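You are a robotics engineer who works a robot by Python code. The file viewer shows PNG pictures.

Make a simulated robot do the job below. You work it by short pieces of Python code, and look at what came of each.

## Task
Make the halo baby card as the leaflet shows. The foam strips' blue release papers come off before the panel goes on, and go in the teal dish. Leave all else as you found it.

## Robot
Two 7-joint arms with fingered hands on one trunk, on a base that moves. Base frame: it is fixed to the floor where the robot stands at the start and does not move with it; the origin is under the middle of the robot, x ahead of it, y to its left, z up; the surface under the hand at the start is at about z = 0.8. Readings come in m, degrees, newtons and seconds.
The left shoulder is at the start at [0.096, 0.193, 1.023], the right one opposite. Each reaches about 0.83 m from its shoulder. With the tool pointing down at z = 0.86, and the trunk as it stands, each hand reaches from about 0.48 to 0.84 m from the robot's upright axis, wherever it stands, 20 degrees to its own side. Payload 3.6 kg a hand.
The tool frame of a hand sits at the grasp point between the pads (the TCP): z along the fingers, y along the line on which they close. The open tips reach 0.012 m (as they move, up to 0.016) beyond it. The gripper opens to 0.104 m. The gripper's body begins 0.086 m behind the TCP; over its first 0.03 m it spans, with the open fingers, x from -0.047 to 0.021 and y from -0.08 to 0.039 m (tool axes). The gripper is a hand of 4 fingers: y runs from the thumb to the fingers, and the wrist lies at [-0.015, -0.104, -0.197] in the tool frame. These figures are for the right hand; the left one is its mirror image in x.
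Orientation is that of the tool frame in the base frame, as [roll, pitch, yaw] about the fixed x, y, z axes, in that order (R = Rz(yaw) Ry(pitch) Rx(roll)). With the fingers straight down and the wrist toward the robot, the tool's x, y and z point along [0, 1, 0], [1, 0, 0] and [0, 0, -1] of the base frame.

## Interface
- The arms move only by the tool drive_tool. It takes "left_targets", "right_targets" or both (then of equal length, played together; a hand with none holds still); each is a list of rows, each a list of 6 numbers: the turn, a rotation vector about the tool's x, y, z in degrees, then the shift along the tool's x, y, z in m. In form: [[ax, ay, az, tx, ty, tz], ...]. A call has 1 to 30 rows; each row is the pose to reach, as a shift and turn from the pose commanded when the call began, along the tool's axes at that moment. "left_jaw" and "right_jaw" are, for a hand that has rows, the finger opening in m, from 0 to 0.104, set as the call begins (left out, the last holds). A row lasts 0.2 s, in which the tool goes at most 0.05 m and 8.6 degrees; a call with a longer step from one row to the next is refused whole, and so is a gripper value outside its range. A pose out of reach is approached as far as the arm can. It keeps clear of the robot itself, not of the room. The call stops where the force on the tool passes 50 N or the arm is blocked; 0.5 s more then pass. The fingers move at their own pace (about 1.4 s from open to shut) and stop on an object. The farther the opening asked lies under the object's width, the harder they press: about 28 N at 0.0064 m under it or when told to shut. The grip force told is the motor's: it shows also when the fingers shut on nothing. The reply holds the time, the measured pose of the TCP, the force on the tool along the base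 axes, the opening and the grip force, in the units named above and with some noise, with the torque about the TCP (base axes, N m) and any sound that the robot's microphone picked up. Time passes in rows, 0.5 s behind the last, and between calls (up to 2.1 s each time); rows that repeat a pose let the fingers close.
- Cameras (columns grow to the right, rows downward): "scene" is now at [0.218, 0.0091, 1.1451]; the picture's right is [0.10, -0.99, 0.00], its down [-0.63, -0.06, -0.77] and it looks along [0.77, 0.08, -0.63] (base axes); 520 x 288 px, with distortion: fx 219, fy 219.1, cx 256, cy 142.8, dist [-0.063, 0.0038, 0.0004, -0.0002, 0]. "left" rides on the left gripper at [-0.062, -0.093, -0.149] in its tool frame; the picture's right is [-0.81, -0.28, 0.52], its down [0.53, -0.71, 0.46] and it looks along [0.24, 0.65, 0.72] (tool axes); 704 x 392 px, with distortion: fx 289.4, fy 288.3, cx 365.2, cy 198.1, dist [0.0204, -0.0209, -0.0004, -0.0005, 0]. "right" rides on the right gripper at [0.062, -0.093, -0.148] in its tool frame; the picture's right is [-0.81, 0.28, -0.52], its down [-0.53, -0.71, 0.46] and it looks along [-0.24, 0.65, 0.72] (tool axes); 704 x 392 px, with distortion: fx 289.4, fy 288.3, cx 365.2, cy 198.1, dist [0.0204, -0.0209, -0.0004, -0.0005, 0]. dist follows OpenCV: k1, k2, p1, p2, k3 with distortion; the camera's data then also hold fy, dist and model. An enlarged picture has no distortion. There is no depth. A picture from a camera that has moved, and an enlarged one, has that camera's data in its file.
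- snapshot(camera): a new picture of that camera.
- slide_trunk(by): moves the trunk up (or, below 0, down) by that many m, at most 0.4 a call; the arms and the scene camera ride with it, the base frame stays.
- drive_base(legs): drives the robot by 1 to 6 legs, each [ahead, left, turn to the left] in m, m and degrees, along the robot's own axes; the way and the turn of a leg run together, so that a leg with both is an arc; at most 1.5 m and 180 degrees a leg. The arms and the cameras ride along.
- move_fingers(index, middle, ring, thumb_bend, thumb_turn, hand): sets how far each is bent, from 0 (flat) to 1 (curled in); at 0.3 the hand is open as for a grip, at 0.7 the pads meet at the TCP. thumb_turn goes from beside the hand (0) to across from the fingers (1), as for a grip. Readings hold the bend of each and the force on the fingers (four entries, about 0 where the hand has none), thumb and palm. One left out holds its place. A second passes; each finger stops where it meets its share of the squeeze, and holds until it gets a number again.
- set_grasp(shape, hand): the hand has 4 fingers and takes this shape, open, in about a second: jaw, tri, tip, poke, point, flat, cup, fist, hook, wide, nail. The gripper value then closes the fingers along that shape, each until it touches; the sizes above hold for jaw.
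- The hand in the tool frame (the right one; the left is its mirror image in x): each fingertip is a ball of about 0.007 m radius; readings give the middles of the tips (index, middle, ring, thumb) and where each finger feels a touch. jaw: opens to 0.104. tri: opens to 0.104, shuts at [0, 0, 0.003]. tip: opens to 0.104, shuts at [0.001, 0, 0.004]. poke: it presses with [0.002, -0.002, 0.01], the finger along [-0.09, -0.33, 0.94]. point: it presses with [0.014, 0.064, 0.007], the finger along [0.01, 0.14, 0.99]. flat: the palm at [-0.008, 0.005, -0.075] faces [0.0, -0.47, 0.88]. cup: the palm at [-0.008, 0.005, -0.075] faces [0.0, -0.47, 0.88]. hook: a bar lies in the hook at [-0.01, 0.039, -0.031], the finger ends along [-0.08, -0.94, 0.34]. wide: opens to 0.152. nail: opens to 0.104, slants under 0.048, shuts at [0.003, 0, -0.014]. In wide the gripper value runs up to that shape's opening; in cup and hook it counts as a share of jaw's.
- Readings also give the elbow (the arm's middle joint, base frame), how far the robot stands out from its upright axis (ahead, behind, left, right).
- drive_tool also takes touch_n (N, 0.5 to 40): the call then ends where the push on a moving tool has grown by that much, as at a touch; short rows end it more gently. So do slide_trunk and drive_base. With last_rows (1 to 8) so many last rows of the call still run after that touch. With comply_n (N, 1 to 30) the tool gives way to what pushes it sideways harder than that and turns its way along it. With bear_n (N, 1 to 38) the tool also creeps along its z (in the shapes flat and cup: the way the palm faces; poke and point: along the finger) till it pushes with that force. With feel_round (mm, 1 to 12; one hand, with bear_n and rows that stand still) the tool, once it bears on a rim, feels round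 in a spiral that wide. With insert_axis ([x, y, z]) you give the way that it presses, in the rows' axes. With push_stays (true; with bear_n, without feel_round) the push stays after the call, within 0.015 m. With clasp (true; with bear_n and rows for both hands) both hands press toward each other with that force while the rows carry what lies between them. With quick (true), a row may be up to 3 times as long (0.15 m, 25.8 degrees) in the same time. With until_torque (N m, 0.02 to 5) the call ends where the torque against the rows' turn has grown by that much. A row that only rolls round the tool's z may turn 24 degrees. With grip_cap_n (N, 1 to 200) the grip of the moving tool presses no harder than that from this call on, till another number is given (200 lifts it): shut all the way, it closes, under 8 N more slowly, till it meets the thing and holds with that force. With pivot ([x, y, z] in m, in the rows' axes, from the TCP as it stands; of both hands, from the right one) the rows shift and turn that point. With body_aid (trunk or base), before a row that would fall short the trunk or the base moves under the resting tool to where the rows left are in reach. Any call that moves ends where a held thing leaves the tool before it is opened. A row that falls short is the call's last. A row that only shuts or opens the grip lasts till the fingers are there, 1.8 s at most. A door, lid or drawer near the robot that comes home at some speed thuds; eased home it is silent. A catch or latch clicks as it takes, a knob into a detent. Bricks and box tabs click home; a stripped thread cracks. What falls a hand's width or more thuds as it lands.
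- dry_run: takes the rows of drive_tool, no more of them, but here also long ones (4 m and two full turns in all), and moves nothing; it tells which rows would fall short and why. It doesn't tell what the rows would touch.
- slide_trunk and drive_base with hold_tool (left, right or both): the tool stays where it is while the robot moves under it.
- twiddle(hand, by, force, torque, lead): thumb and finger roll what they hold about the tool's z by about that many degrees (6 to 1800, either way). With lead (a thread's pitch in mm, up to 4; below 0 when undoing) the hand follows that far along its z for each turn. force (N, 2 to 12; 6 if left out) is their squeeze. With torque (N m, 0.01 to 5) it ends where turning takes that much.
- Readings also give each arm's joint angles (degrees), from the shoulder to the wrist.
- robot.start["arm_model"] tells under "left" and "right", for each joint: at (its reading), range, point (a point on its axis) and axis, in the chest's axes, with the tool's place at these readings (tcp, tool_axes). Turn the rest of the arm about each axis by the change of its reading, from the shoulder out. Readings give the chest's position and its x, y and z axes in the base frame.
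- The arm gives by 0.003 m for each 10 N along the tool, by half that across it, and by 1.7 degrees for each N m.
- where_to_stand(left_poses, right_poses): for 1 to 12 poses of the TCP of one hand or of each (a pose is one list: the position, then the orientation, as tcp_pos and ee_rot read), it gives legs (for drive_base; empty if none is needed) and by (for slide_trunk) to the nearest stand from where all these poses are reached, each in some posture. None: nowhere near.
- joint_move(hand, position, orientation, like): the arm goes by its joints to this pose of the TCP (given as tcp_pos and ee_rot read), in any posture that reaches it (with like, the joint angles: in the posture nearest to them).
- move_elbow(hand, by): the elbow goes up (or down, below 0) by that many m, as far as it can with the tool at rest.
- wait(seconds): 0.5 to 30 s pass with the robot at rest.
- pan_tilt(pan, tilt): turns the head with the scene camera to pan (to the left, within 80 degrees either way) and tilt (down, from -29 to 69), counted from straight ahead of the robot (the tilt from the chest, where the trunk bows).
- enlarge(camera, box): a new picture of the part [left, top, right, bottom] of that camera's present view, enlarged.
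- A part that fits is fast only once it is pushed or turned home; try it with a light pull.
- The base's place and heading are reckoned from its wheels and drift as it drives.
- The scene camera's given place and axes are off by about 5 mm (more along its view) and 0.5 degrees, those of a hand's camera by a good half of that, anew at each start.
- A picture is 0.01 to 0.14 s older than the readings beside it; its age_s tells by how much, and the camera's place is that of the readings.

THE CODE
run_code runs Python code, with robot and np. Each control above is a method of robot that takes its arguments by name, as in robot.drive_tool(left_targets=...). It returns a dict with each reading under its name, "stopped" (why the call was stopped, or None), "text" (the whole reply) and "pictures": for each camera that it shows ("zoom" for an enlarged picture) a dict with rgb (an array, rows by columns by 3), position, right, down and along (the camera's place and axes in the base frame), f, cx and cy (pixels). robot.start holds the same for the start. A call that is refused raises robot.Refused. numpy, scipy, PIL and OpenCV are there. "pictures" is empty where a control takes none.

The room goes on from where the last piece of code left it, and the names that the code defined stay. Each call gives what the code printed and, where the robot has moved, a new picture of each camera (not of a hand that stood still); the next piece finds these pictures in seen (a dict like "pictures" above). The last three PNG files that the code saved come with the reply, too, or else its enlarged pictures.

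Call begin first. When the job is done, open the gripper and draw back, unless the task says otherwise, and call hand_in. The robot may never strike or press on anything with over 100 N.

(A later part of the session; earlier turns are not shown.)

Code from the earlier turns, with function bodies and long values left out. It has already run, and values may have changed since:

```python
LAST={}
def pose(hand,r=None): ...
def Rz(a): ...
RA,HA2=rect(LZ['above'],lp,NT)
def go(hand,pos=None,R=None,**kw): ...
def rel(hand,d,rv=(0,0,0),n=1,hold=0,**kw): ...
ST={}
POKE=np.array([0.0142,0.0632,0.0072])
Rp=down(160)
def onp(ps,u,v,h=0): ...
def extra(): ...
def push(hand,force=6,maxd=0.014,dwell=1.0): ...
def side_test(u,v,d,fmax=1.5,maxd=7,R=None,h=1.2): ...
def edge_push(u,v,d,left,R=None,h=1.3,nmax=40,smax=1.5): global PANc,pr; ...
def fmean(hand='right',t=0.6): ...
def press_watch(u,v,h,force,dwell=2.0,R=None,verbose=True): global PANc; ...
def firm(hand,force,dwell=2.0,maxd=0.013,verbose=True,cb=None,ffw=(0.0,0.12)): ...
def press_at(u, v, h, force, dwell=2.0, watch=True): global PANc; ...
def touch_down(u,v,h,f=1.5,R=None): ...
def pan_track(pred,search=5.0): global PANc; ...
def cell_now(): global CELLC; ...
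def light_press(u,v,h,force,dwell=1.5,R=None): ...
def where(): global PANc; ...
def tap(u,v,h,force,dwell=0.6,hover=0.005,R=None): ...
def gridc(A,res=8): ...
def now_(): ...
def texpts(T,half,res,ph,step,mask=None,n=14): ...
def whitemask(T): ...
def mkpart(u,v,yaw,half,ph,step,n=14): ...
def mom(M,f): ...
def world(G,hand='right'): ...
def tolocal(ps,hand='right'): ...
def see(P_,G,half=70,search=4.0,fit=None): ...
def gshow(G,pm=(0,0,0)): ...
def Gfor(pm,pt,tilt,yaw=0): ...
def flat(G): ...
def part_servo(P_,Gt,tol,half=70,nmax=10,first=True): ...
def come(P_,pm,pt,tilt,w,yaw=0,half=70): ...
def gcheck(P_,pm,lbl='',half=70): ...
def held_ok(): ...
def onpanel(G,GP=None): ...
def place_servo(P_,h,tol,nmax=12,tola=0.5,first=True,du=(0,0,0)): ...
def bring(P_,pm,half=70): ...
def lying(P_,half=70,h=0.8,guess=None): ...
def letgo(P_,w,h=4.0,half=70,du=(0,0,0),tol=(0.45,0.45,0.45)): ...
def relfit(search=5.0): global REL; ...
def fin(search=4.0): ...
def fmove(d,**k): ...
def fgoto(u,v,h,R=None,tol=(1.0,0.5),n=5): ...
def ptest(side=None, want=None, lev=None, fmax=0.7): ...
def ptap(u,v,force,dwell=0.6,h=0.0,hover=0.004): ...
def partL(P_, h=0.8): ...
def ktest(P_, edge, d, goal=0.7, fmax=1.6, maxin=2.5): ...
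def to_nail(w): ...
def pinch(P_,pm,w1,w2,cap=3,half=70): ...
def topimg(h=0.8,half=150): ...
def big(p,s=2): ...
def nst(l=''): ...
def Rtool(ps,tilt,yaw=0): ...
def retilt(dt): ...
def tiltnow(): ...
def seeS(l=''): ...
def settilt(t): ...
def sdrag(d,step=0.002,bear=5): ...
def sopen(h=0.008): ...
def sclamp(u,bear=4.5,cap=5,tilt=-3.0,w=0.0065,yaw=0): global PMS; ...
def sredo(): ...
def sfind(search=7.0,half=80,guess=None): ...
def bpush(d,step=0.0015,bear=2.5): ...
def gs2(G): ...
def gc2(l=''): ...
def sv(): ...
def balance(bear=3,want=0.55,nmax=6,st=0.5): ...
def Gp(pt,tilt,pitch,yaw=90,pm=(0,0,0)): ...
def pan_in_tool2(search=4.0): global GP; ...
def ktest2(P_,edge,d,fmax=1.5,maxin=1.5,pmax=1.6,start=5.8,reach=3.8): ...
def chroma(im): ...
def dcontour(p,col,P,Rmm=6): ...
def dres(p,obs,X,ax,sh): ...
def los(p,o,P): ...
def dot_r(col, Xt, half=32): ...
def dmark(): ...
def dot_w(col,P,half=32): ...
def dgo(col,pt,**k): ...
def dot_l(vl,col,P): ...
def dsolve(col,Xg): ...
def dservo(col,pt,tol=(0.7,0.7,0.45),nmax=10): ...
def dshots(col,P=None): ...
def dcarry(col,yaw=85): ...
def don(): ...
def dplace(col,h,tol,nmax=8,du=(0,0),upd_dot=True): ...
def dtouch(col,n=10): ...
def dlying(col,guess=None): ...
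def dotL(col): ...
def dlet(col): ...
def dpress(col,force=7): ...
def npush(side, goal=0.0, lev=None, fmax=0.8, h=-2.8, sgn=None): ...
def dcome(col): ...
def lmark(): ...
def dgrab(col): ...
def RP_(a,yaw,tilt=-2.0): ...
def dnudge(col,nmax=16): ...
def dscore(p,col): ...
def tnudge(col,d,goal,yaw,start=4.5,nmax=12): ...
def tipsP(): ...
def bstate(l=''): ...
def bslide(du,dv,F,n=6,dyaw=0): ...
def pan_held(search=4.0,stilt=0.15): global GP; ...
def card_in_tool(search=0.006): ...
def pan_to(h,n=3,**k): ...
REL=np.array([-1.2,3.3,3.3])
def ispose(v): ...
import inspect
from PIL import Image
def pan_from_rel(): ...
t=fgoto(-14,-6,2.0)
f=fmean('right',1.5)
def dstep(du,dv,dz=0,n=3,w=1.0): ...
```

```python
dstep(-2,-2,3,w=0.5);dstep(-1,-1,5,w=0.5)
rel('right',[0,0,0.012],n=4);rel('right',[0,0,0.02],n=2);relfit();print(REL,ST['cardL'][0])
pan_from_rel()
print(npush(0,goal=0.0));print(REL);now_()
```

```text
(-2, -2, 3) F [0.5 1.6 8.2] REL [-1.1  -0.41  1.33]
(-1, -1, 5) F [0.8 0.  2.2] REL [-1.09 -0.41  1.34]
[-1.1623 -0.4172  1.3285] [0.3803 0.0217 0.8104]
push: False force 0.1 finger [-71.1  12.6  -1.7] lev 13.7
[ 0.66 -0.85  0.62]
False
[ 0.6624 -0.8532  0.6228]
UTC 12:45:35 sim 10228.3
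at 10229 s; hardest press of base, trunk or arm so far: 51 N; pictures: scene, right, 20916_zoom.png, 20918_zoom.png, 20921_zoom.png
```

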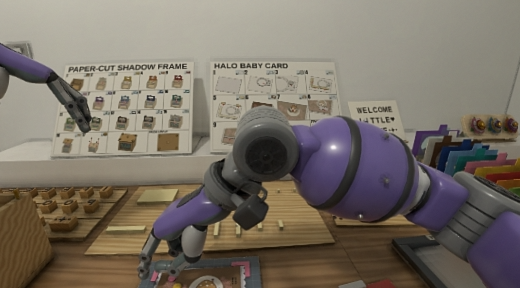

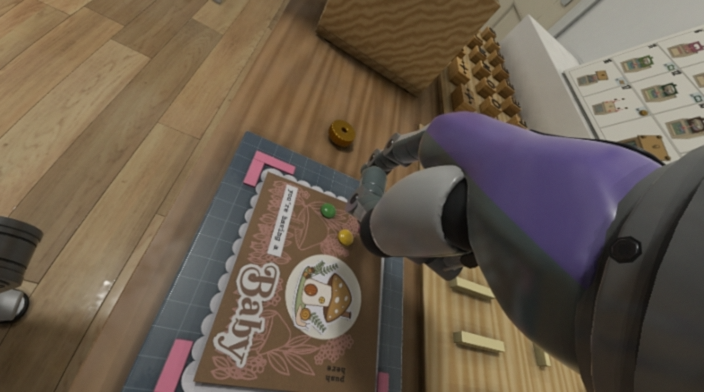

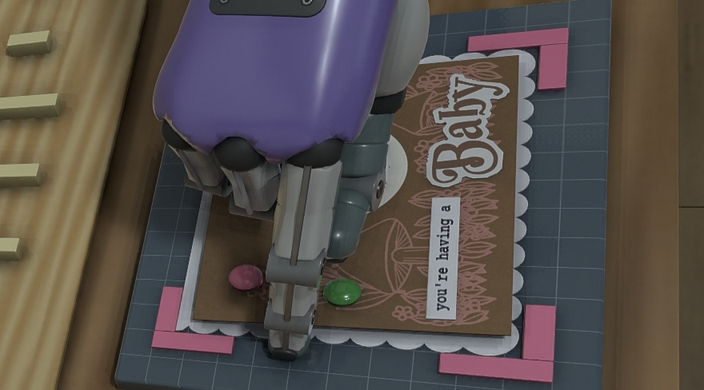

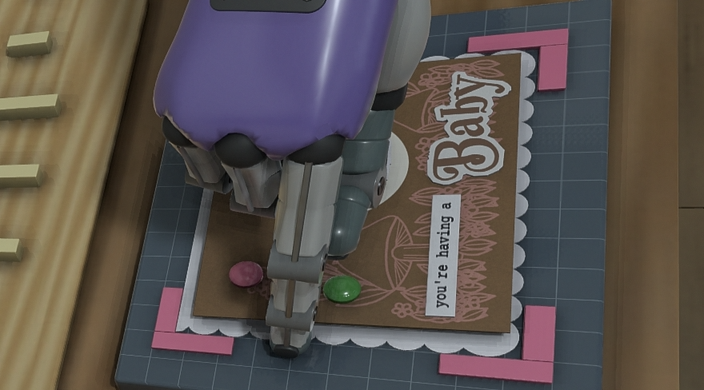

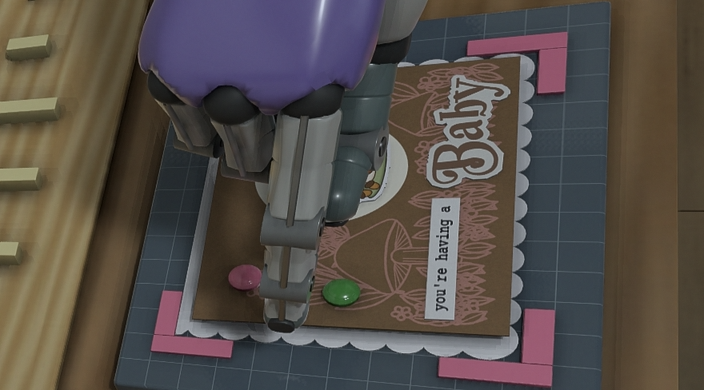

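```python
import types
out=[]
for k,v in list(globals().items()):
    if k.startswith('_') or isinstance(v,(types.FunctionType,types.ModuleType,type)): continue
    if k.upper()==k and len(k)>1 and k not in('ST','LAST'):
        s=str(v).replace('\n',' ')
        if len(s)<400: out.append(k+'='+' '.join(s.split())[:170])
print('\n'.join(out))
```

```text
PL=[-0.0142 0.0632 0.0072]
T2=(29.3, -39.1, 4.0, -87)
HE={'right': array([0.0017, 0.0022, 0.0061, 0.0017, 0.0024, 0.0016]), 'left': array([-0.0005, -0.0025, 0.0026, 0.0051, 0.0023, -0.0047])}
ZC=0.8112
CC=[0.38 0.0221]
CY=-7.33
PX=8
H5=[[ 1.991 2.6419 -677.0399] [ -2.6389 3.1592 762.2479] [ -0.0002 0.0001 1. ]]
H4=[[ 2.172 2.4019 -676.702 ] [ -3.0872 3.2502 914.7685] [ -0.0003 0.0001 1. ]]
HA=[[ 2.6002 1.6397 -712.2791] [ -1.3514 2.7314 390.3329] [ -0.0003 0.0001 1. ]]
HA2=[[ 2.6007 1.6181 -706.7975] [ -1.408 2.8367 386.8134] [ -0.0003 0.0001 1. ]]
LED=[[0.5652 0.2047 0.8159] [0.5902 0.1814 0.8157] [0.5756 0.1504 0.8157] [0.5416 0.1548 0.8158] [0.5352 0.1883 0.8158]]
RING=(array([0.5616, 0.1756, 0.8151]), array([[-0.1271, 0.9919, 0. ], [-0.9919, -0.1271, -0. ], [-0. , 0. , 1. ]]))
DOFF={'left': array([ 0.0004, 0.001 , -0.002 ]), 'right': array([0., 0., 0.])}
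BOXLO=[0.355 0.285 0.8 ]
BOXHI=[0.55 0.5 0.952]
RING2=(array([0.5526, 0.1767, 0.8142]), array([[-0.0786, 0.9535, -0.2909], [-0.9967, -0.07 , 0.0401], [ 0.0179, 0.2932, 0.9559]]))
FL=[[-1. 0. 0.] [ 0. 1. 0.] [ 0. 0. -1.]]
TABE=[(33.5, -19, -0.5), (33.5, 19, -0.5)]
RT=(10.3, 8.8)
RINGC=(array([0.3856, 0.0111, 0.8121]), array([[-0.1138, 0.9935, -0.0015], [-0.9935, -0.1138, 0.0002], [-0. , 0.0015, 1. ]]))
POKE=[0.0142 0.0632 0.0072]
CARD0=(array([0.38 , 0.0221, 0.8112]), array([[-0.1276, 0.9918, 0. ], [-0.9918, -0.1276, -0. ], [-0. , 0. , 1. ]]))
CARD=(array([0.3795, 0.0221, 0.8114]), array([[-0.1289, 0.9917, 0.0033], [-0.9917, -0.1289, -0.0036], [-0.0031, -0.0038, 1. ]]))
HOLD=(39.45, -2.3)
CELL=(array([ 0.5383, -0.1811, 0.8061]), array([[-0.1276, 0.9918, 0. ], [-0.9918, -0.1276, -0. ], [-0. , 0. , 1. ]]))
CELLC=(array([ 0.3789, -0.0284, 0.814 ]), array([[-0.0067, 1. , 0.001 ], [-1. , -0.0067, 0.0013], [ 0.0013, -0.0009, 1. ]]))
TAB=[np.float64(10.36408566361448), np.float64(6.329417959466929)]
SL=[54, 54, 54, 26, 26]
T1=(-55, 0, 4.3, 0)
MOUNT={'right': (array([ 0.0609, -0.0925, -0.147 ]), array([[-0.8105, 0.2749, -0.5171], [-0.5324, -0.7138, 0.4549], [-0.2441, 0.6441, 0.725 ]])), 'left': (array([-0.0627, -0.09
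S1=(array([0.3879, 0.0772, 0.8151]), array([[-0.1152, 0.9933, -0.0023], [-0.9933, -0.1152, 0.0006], [ 0.0003, 0.0024, 1. ]]))
LN=[-4.2 0. -7.5]
GP=(array([ 0.0091, -0.0121, 0.0305]), array([[-0.2423, -0.9702, -0.001 ], [-0.9702, 0.2423, 0.0002], [ 0. , 0.0011, -1. ]]))
P0=(array([ 0.4095, -0.0235, 0.8182]), array([[-0.9645, -0.2379, 0.1147], [ 0.2641, -0.8671, 0.4224], [-0.0011, 0.4377, 0.8991]]))
DISH=[0.433 0.559 0.8 ]
PT=4
S2=(array([ 0.3355, -0.0041, 0.8154]), array([[-0.9913, -0.128 , -0.0314], [ 0.1282, -0.9917, -0.0023], [-0.0309, -0.0063, 0.9995]]))
C2=(array([ 31.2345, -40.6669, 4.1 ]), np.float64(-90.00679503030648))
NB={'left': array([-4.2, 0. , -7.5]), 'right': array([ 3.2, -1.8, -4.4])}
S3=(array([0.3426, 0.0572, 0.8154]), array([[-0.9897, -0.1416, -0.0195], [ 0.1417, -0.9899, -0.0071], [-0.0183, -0.0098, 0.9998]]))
C3=(array([-30.4143, -40.9824, 4.1 ]), np.float64(-90.8487410118426))
P2=(array([0.346, 0.056, 0.821]), array([[-0.9946, -0.0443, -0.0943], [ 0.0434, -0.999 , 0.0114], [-0.0947, 0.0073, 0.9955]]))
S4=(array([ 0.4135, -0.0317, 0.8155]), array([[-0.9889, -0.1483, -0. ], [ 0.1483, -0.9889, 0. ], [ 0. , -0. , 1. ]]))
MS=[array([0.0063, 0.013 , 0. ]), array([-0.0063, 0.013 , 0. ]), array([ 0.0063, -0.013 , 0. ]), array([-0.0063, -0.013 , 0. ]), array([ 0.0063, -0.0234, 0.0063]), array([-0
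P6=(array([ 0.5081, -0.0803, 0.808 ]), array([[ 0.0152, 0.9971, -0.0744], [-0.9999, 0.0155, 0.003 ], [ 0.0041, 0.0743, 0.9972]]))
MF=[array([-0.0063, 0.013 , 0. ]), array([0.0063, 0.013 , 0. ]), array([ 0.0063, -0.013 , 0. ]), array([-0.0063, -0.013 , 0. ])]
F4=(array([ 0.5086, -0.0774, 0.8081]), array([[ 0.0385, 0.9993, 0. ], [-0.9993, 0.0385, -0. ], [-0. , 0. , 1. ]]))
F5=(array([ 0.512 , -0.0745, 0.8081]), array([[-0.0727, 0.9974, 0. ], [-0.9974, -0.0727, -0. ], [-0. , 0. , 1. ]]))
PR=[ 2.2 -0.5 -4.4]
C4=(array([48.6, 40.6, 4.2]), -91.6)
RN=[ 3.6 -0.8 -4.7]
T_=[ 0.4195 -0.0149 0.8199]
C_=[[50.5 24.9 10.4] [53.3 36.9 11.5] [27.6 31.2 0.7] [30.1 43.3 2. ]]
W_=[[ 0.3983 -0.0316 0.8215] [ 0.4098 -0.0359 0.8227] [ 0.4074 -0.0097 0.8119] [ 0.4191 -0.0137 0.8132]]
R2=[[-0.9325 -0.3607 0.0185] [ 0.3464 -0.8786 0.3289] [-0.1024 0.3131 0.9442]]
PC=[0.687 0.134 0.8146]
PAN0=(array([0.6876, 0.1344, 0.8145]), array([[-0.127 , 0.9919, 0.0012], [-0.9919, -0.127 , 0.0003], [ 0.0004, -0.0012, 1. ]]))
RP=[[ 0.1822 0.9832 0.0137] [ 0.9833 -0.1822 -0.0025] [ 0. 0.014 -0.9999]]
PA=(array([0.6869, 0.1341, 0.8161]), array([[-0.1303, 0.9915, 0.0026], [-0.9915, -0.1303, 0.001 ], [ 0.0013, -0.0024, 1. ]]))
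G0=(array([ 0.0039, -0.0031, -0.0073]), array([[-0.9999, 0.0081, -0.0089], [ 0.0092, 0.9913, -0.131 ], [ 0.0078, -0.1311, -0.9913]]))
R_=[[-0.9899 0.1419 0.0045] [ 0.142 0.9894 0.0311] [ 0. 0.0314 -0.9995]]
R9=[[-0.0349 0.9994 0. ] [ 0.9994 0.0349 0. ] [-0. 0. -1. ]]
CELL_OLD=[49.78 5.11]
R6=[[ 0.4695 0.8829 0. ] [ 0.8829 -0.4695 -0. ] [ 0. 0. -1. ]]
R12=[[-0.5736 0.8192 0. ] [ 0.8192 0.5736 0. ] [ 0. 0. -1. ]]
PP=(array([ 0.655 , -0.035 , 0.8148]), array([[-0.1276, 0.9918, 0. ], [-0.9918, -0.1276, -0. ], [-0. , 0. , 1. ]]))
A1=815.0
A2=805.140625
PMH=(-1.0, 0.0, 0)
RH=[[ 0.1279 0.9914 0.0262] [ 0.9918 -0.1279 -0.0038] [-0.0004 0.0265 -0.9996]]
REL=[ 0.6624 -0.8532 0.6228]
PMB=(-13.5, -0.2, 0)
M2=[[0 0 0 ... 0 0 0] [0 0 0 ... 0 0 0] [0 0 0 ... 0 0 0] ... [0 0 0 ... 0 0 0] [0 0 0 ... 0 0 0] [0 0 0 ... 0 0 0]]
PMS=(0, 0, 0)
XS={'sFL': array([0.6129, 0.0125, 0.8139]), 'sNL': array([0.6047, 0.0138, 0.814 ]), 'sFR': array([ 0.6047, -0.0392, 0.8146]), 'sNR': array([ 0.5971, -0.0384, 0.8139]), 'rFL'
PS0=(array([ 0.6086, -0.0171, 0.8055]), array([[-0.1386, 0.9904, 0. ], [-0.9904, -0.1386, -0. ], [-0. , 0. , 1. ]]))
R0=[[ 0.1495 0.9887 0.0116] [ 0.9888 -0.1495 -0.0053] [-0.0035 0.0122 -0.9999]]
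DG={'green': array([ 0.6579, -0.1393, 0.8141]), 'pink': array([ 0.6502, -0.1837, 0.8141]), 'yellow': array([ 0.6457, -0.2294, 0.8141])}
SH=(5.76, 2.0, 1.5)
CAMT=[ 0.0569 -0.0897 -0.1425]
RD=[[ 0.1253 0.9912 0.0433] [ 0.9921 -0.1252 -0.0055] [ 0. 0.0436 -0.999 ]]
XL=[ 0.6572 -0.1445 0.8141]
DT={'green': (-49.2, 0.1), 'yellow': (-31.2, 16.1), 'pink': (-45.2, 34.1)}
DAT={'green': array([-49.3038, -0.3744]), 'yellow': array([-32.6828, 16.6147]), 'pink': array([-43.8923, 32.5019])}
T4=[[ 0.0055 0.0374 0.0039] [-0.0106 0.0381 0.0043] [-0.0271 0.0382 -0.0005] [-0.0002 -0.0378 0.0027]]
RJ=[[ 0.1235 0.9922 0.0173] [ 0.9923 -0.1235 -0.0022] [ 0. 0.0175 -0.9998]]
at 10229 s; hardest press of base, trunk or arm so far: 51 N; pictures: none, as the robot has not moved
```

```python
pan_from_rel()
print(npush(1,goal=0.0,h=-2.3,smax=0.6));print(REL);now_()
```

```text
push: False force 0.2 finger [ -8.5 -56.4  -0.9] lev 8.3
[ 0.48 -0.14  0.96]
False
[ 0.4799 -0.1421  0.9621]
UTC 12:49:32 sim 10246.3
at 10247 s; hardest press of base, trunk or arm so far: 51 N; pictures: scene, right, 20932_zoom.png, 20934_zoom.png, 20937_zoom.png
```

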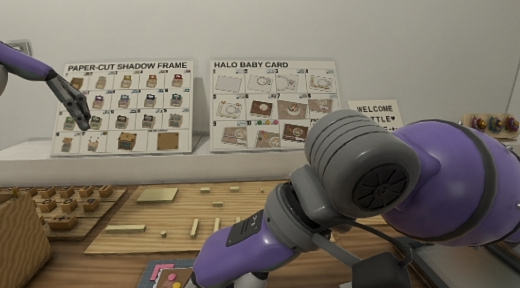

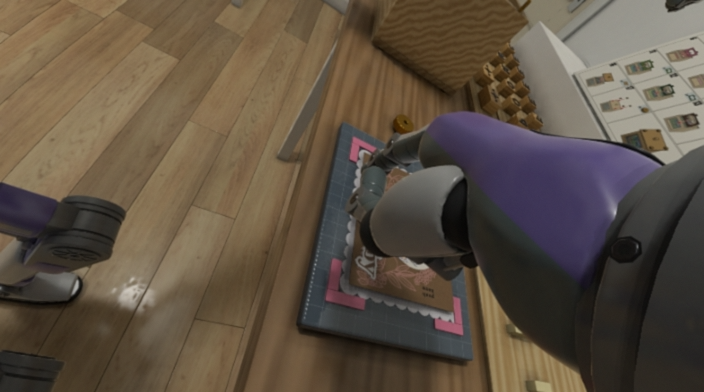

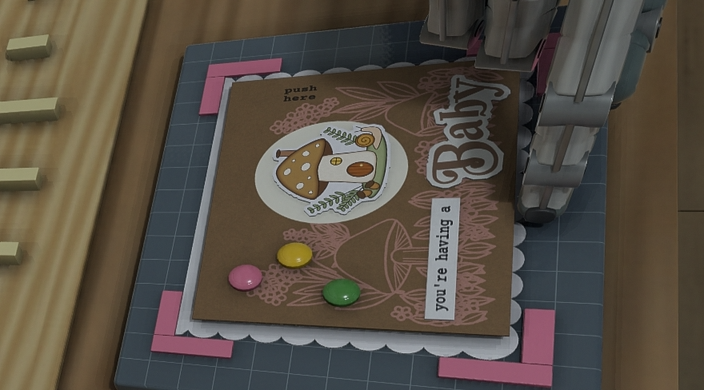

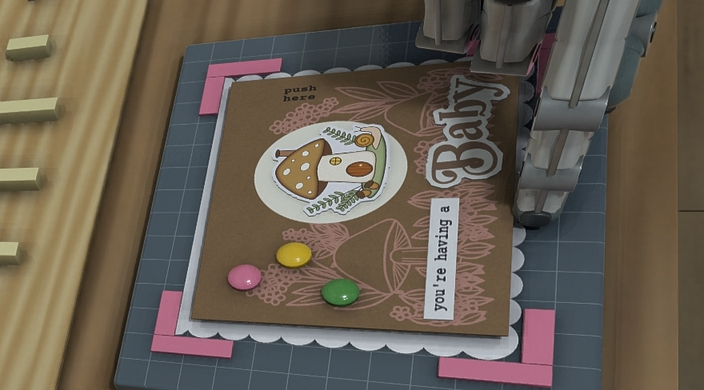

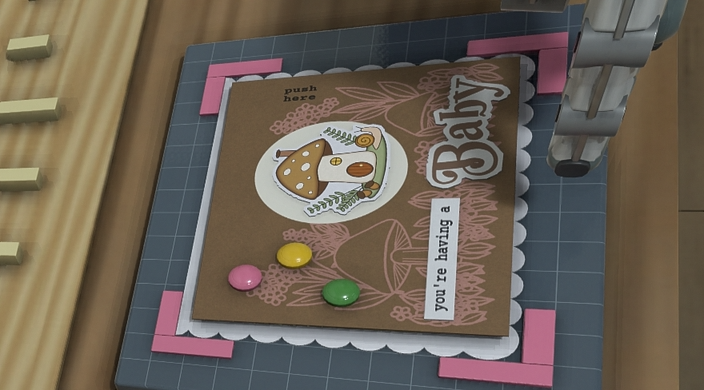

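```python
pan_from_rel()
print(npush(1,goal=0.6,lev=30,h=-2.3,smax=0.5));print(REL);now_()
```

```text
push: False force 0.0 finger [-30.  -53.7  -2. ] lev 30
[0.79 1.11 0.14]
False
[0.7901 1.1138 0.1367]
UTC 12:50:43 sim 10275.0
at 10276 s; hardest press of base, trunk or arm so far: 51 N; pictures: scene, right, 20960_zoom.png, 20962_zoom.png, 20965_zoom.png
```

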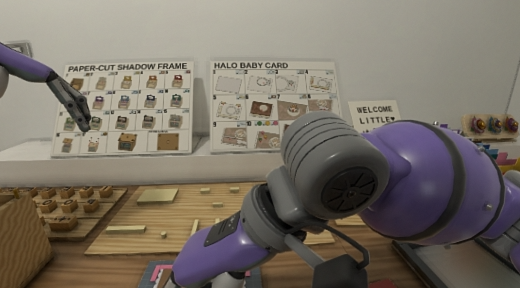

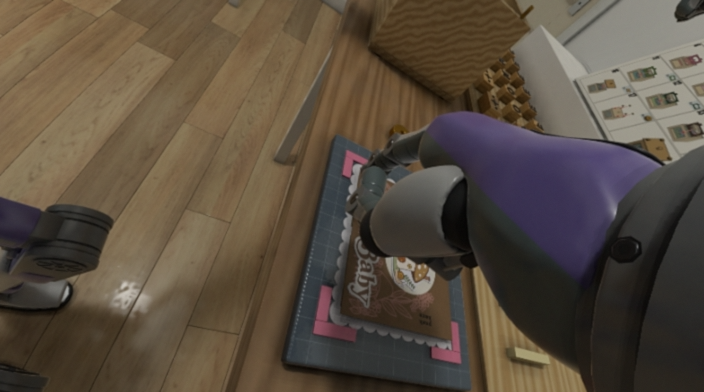

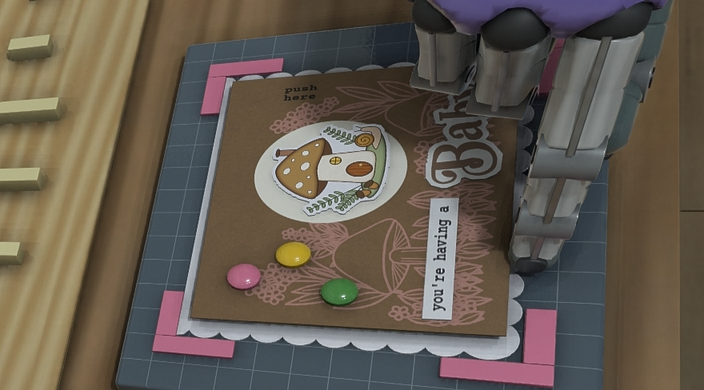

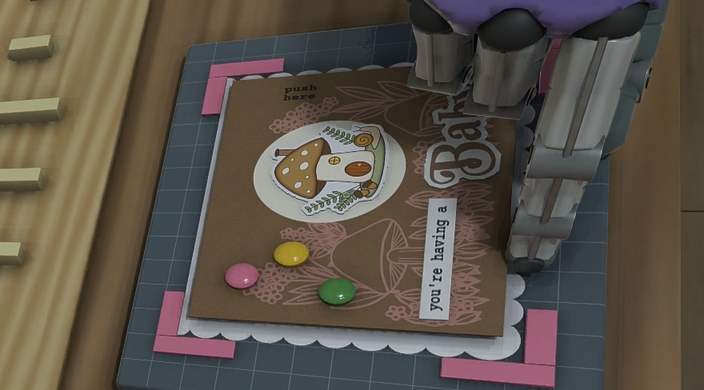

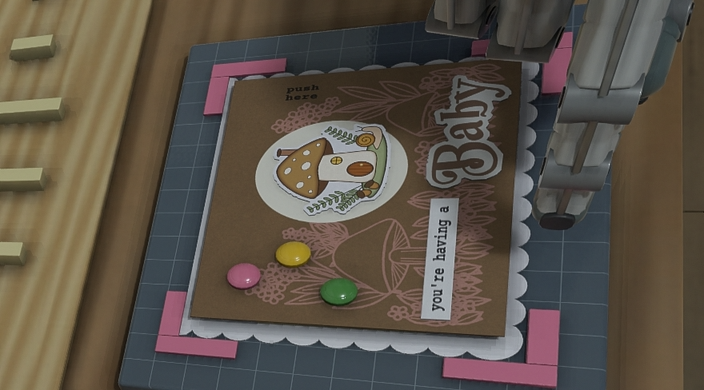

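```python
pan_from_rel()
print(npush(1,goal=0.3,lev=8,h=-2.3,smax=0.4));print(REL)
pan_from_rel()
print(npush(0,goal=-0.2,lev=3,h=-2.3,smax=0.4));print(REL);now_()
```

```text
right t=10280.0 pos=[0.4284, -0.0598, 0.8456] rot=[-179.9, -0.1, 160.2] F=[-0.1, -0.9, 0.7] w=0.0 gf=0.1 ff=[0.1, 0.0, 0.0, 0.0, 0.0, 0.0]
   err [-0.0033 -0.0015 -0.0022]
push: False force 0.0 finger [ 7.7 52.6 -3.2] lev 8
[ 0.65  0.26 -0.07]
False
[ 0.6519  0.2597 -0.0678]
right t=10315.1 pos=[0.364, -0.1162, 0.8491] rot=[180.0, -0.1, 160.1] F=[-0.8, -0.5, -0.5] w=0.0959 gf=0.1 ff=[0.0, 0.1, 0.0, 0.1, 0.1, 0.0]
   err [ 0.0042 -0.0007  0.0025]
push: False force 0.1 finger [69.4 -3.6 -2.8] lev 3
[-0.37  0.23 -0.17]
False
[-0.3721  0.2346 -0.1676]
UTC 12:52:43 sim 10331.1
at 10332 s; hardest press of base, trunk or arm so far: 51 N; pictures: scene, right, 21009_zoom.png, 21011_zoom.png, 21014_zoom.png
```

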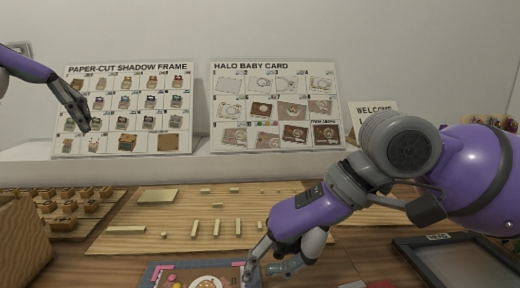

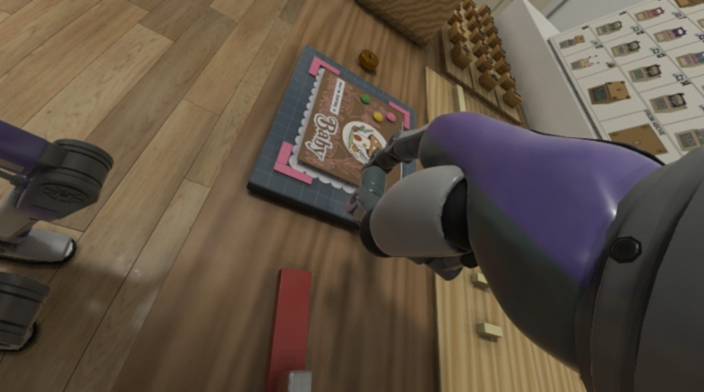

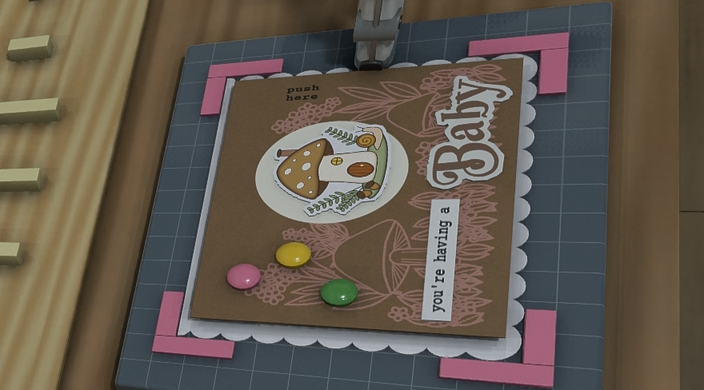

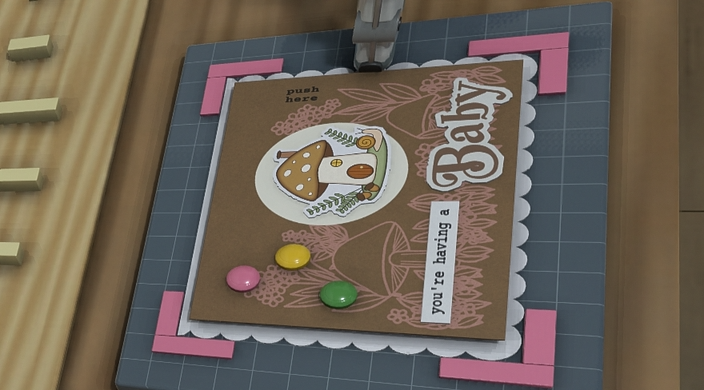

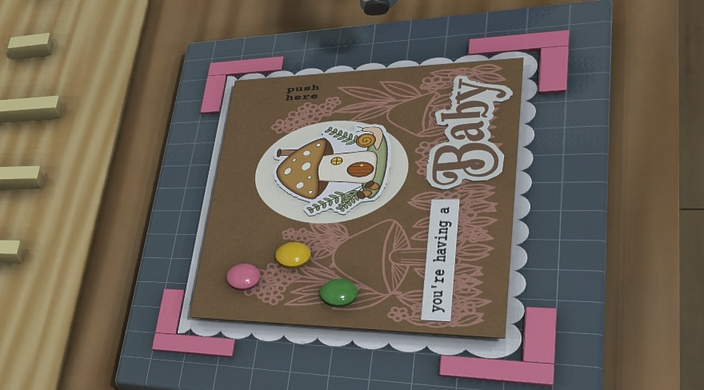

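```python
pan_from_rel()
go('right',onp(ST['panw'],45,38,22)-Rp@POKE,Rp);print(fin(4.0))
HZ={}
def tipz(n=3):
    z=[];F=[]
    for k in range(n):
        f=fmean('right',0.5);c,Rq=pose('right');z.append((c+Rq@np.array(LAST['right_fingertips'][0]))[2]*1000-7);F.append(f[2])
    return np.mean(z),np.mean(F)
def cover(u,v,h=0.0,F=12):
    a=ST['panw'];c,Rq=pose('right')
    go('right',onp(a,u,v,h+10)-Rp@POKE,Rp,step=0.025)
    fmove([0,0,-8],n=2);fmove([0,0,-6],n=4)
    z,f0=tipz(2);d=0
    for k in range(5):
        f=fmean('right',0.5) if k else np.array([0,0,f0])
        if f[2]>0.85*F: break
        s=min(7,(F-f[2])*1.0);d+=s;rel('right',[f[0]*0.0002,f[1]*0.0002-0.00008*s,-s/1000],n=3)
    f=fmean('right',1.0);x=extra()
    try: relfit();r1=REL.round(2)
    except Exception as e: r1=str(e)
    rel('right',[0,0.00008*d,d/1000],n=4);fmove([0,0,5],n=3);fmove([0,0,9],n=1)
    HZ[(u,v)]=z;print((u,v),'z %.2f at %.1f N'%(z,f0),'F',f.round(1),'REL',r1,*x)
cover(48,40);cover(40,-43,0.5);cover(12,-44)
relfit();print(REL);now_()
```

```text
[43.7582 35.7296 22.961 ]
(48, 40) z 816.30 at 5.3 N F [-1.4 -2.4 13.8] REL [-0.51  0.43 -0.08]
(40, -43) z 816.70 at 5.5 N F [-0.4 -1.2 12.8] REL [-0.75  0.36  0.12]
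(12, -44) z 815.45 at 9.1 N F [-2.3 -1.8 13.5] REL [-1.1   0.66 -0.1 ]
[ 0.6428  0.2971 -0.1201]
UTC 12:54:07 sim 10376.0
at 10377 s; hardest press of base, trunk or arm so far: 51 N; pictures: scene, right, 21038_zoom.png, 21050_zoom.png, 21054_zoom.png
```

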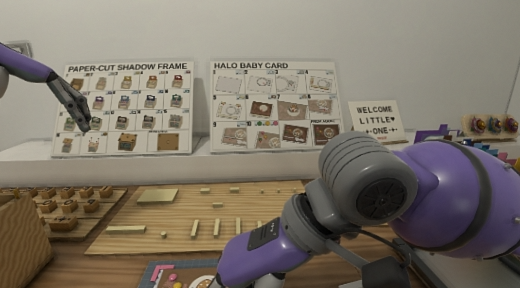

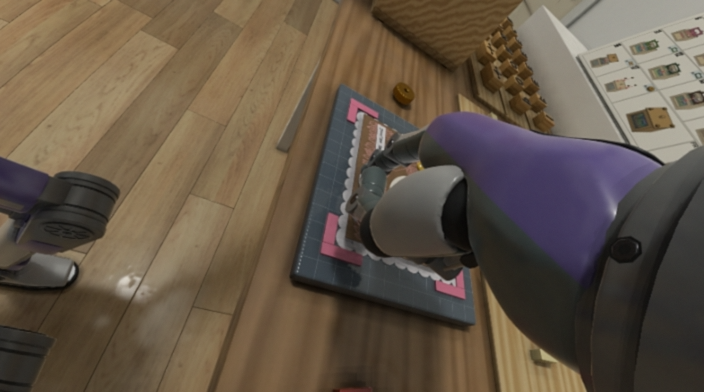

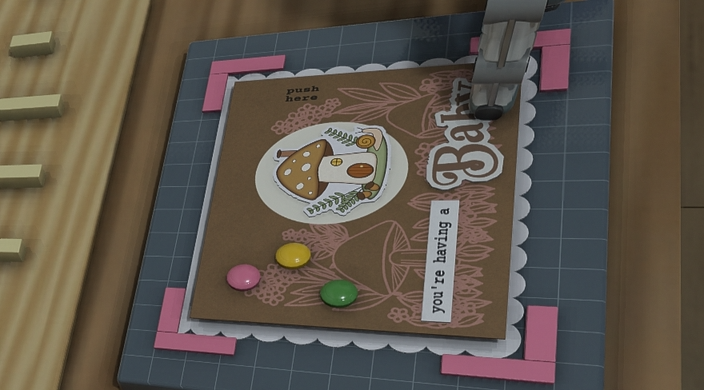

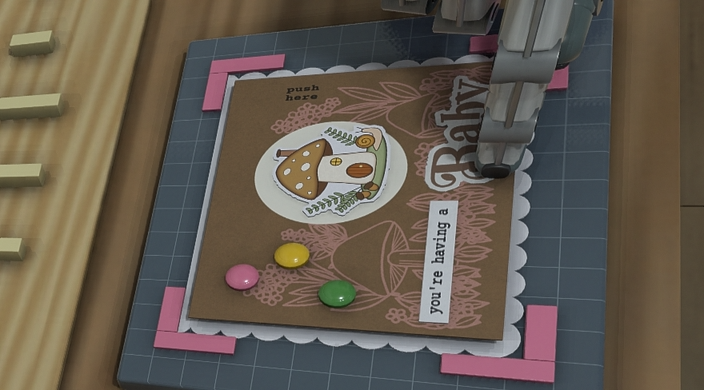

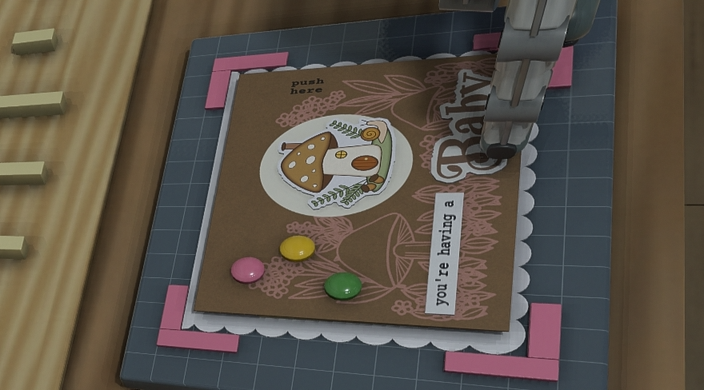

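```python
pan_from_rel()
cover(-16,-42);cover(-44,-41);cover(-55,-17);cover(-55,16);cover(-30,42)
relfit();print(REL);now_()
```

```text
(-16, -42) z 814.68 at 4.0 N F [-0.2 -0.9 13.1] REL [ 0.46  0.21 -0.12]
(-44, -41) z 814.34 at 6.5 N F [-0.6 -1.5 12. ] REL [ 0.67  0.12 -0.23]
(-55, -17) z 815.56 at 4.3 N F [ 0.2 -2.2 13.2] REL [ 0.41 -0.28 -0.69]
(-55, 16) z 815.51 at 7.9 N F [-1.  -0.7 13.8] REL [ 0.8   0.57 -0.12]
(-30, 42) z 814.33 at 5.7 N F [-0.  -1.9 12.5] REL [ 0.35  0.1  -0.36]
[ 0.5128  0.1613 -0.1951]
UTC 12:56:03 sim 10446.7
at 10447 s; hardest press of base, trunk or arm so far: 51 N; pictures: scene, right, 21100_zoom.png, 21112_zoom.png, 21116_zoom.png
```

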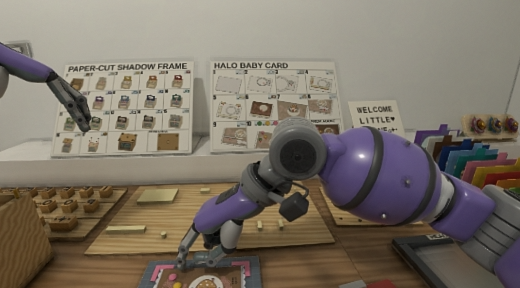

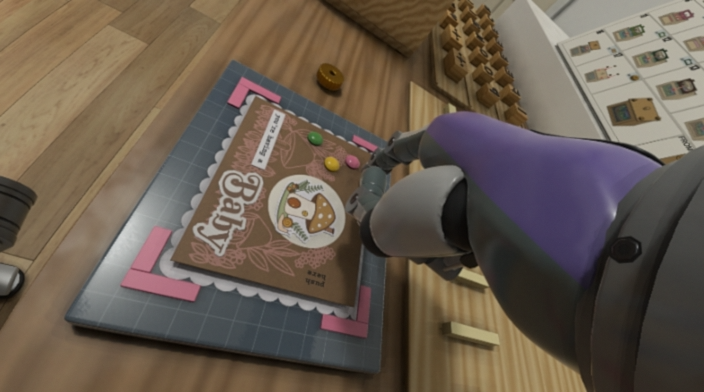

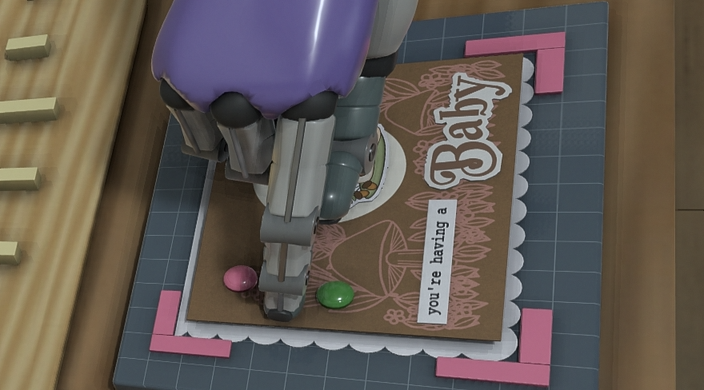

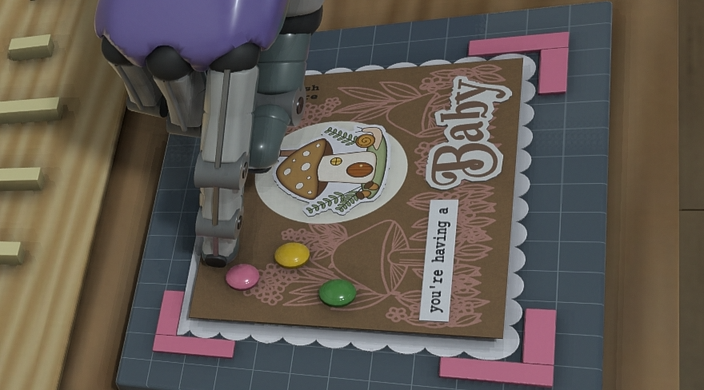

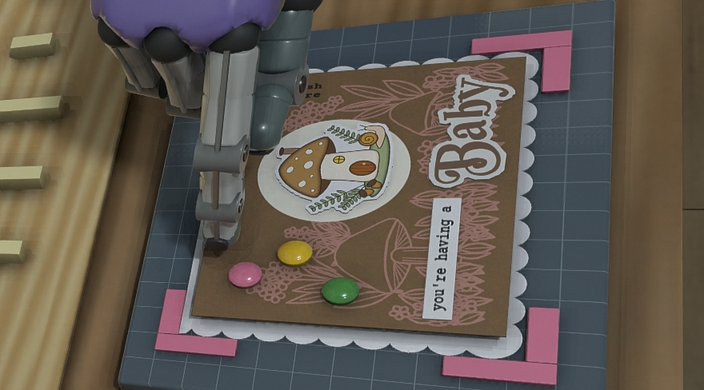

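```python
pan_from_rel()
cover(-10,-12);cover(48,40);cover(53,-40)
relfit();print(REL);pan_from_rel();r0=REL.copy()
print(npush(0,goal=REL[0]-0.7,lev=0,h=-2.3,smax=0.4));print(r0,'->',REL);now_()
```

```text
(-10, -12) z 813.83 at 5.7 N F [-1.  -3.  14.4] REL [ 0.16  0.15 -0.28]
(48, 40) z 815.09 at 7.0 N F [-0.9 -0.2 12.4] REL [ 0.14  0.26 -0.43]
(53, -40) z 813.46 at 6.6 N F [-3.  -4.5 15.3] REL [0.49 0.5  0.7 ]
[-0.2145  0.7813  0.4853]
push: False force 0.1 finger [69.2 -0.  -3. ] lev 0
[-0.92  0.76  0.38]
False
[-0.2145  0.7813  0.4853] -> [-0.9173  0.7628  0.3787]
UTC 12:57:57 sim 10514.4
at 10515 s; hardest press of base, trunk or arm so far: 51 N; pictures: scene, right, 21170_zoom.png, 21172_zoom.png, 21175_zoom.png
```

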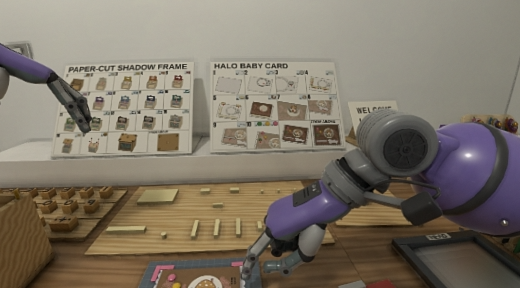

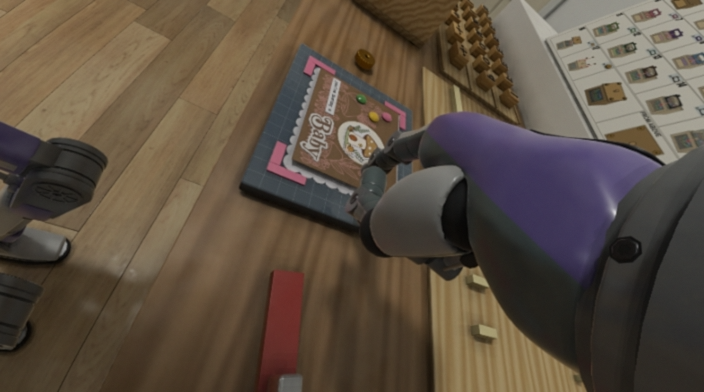

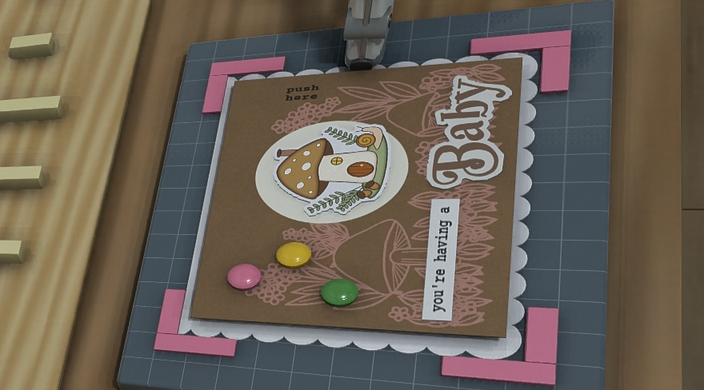

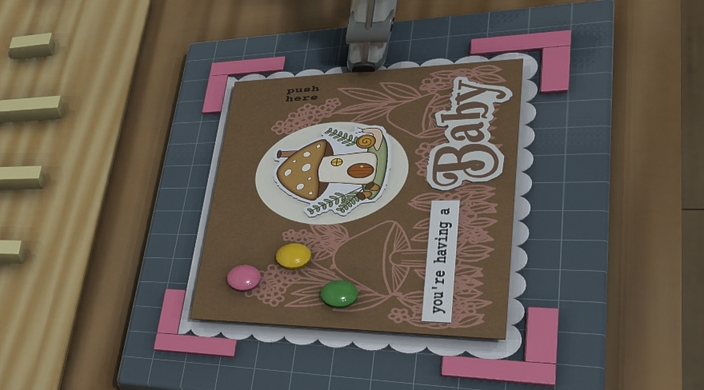

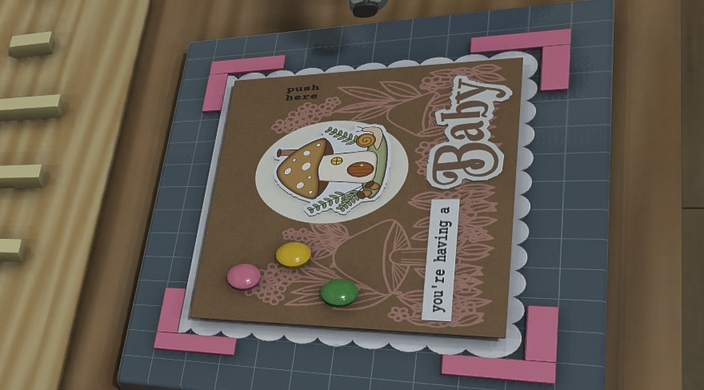

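```python
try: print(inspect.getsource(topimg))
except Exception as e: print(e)
rel('right',[0,-0.02,0.03],n=2)
I=topimg();print(type(I),getattr(I,'shape',None),RA.shape)
Image.fromarray(np.ascontiguousarray(I).astype('uint8')).save('a0.png');Image.fromarray(np.ascontiguousarray(RA).astype('uint8')).save('a1.png')
if I.shape==RA.shape: Image.fromarray(((I.astype(float)+RA)/2).astype('uint8')).save('a2.png')
```

```text
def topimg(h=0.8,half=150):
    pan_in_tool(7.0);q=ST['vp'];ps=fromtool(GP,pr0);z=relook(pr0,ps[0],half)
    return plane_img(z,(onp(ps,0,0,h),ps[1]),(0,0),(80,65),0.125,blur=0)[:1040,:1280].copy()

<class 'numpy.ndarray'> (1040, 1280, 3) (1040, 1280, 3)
at 10520 s; hardest press of base, trunk or arm so far: 51 N; pictures: scene, right, a0.png, a1.png, a2.png
```

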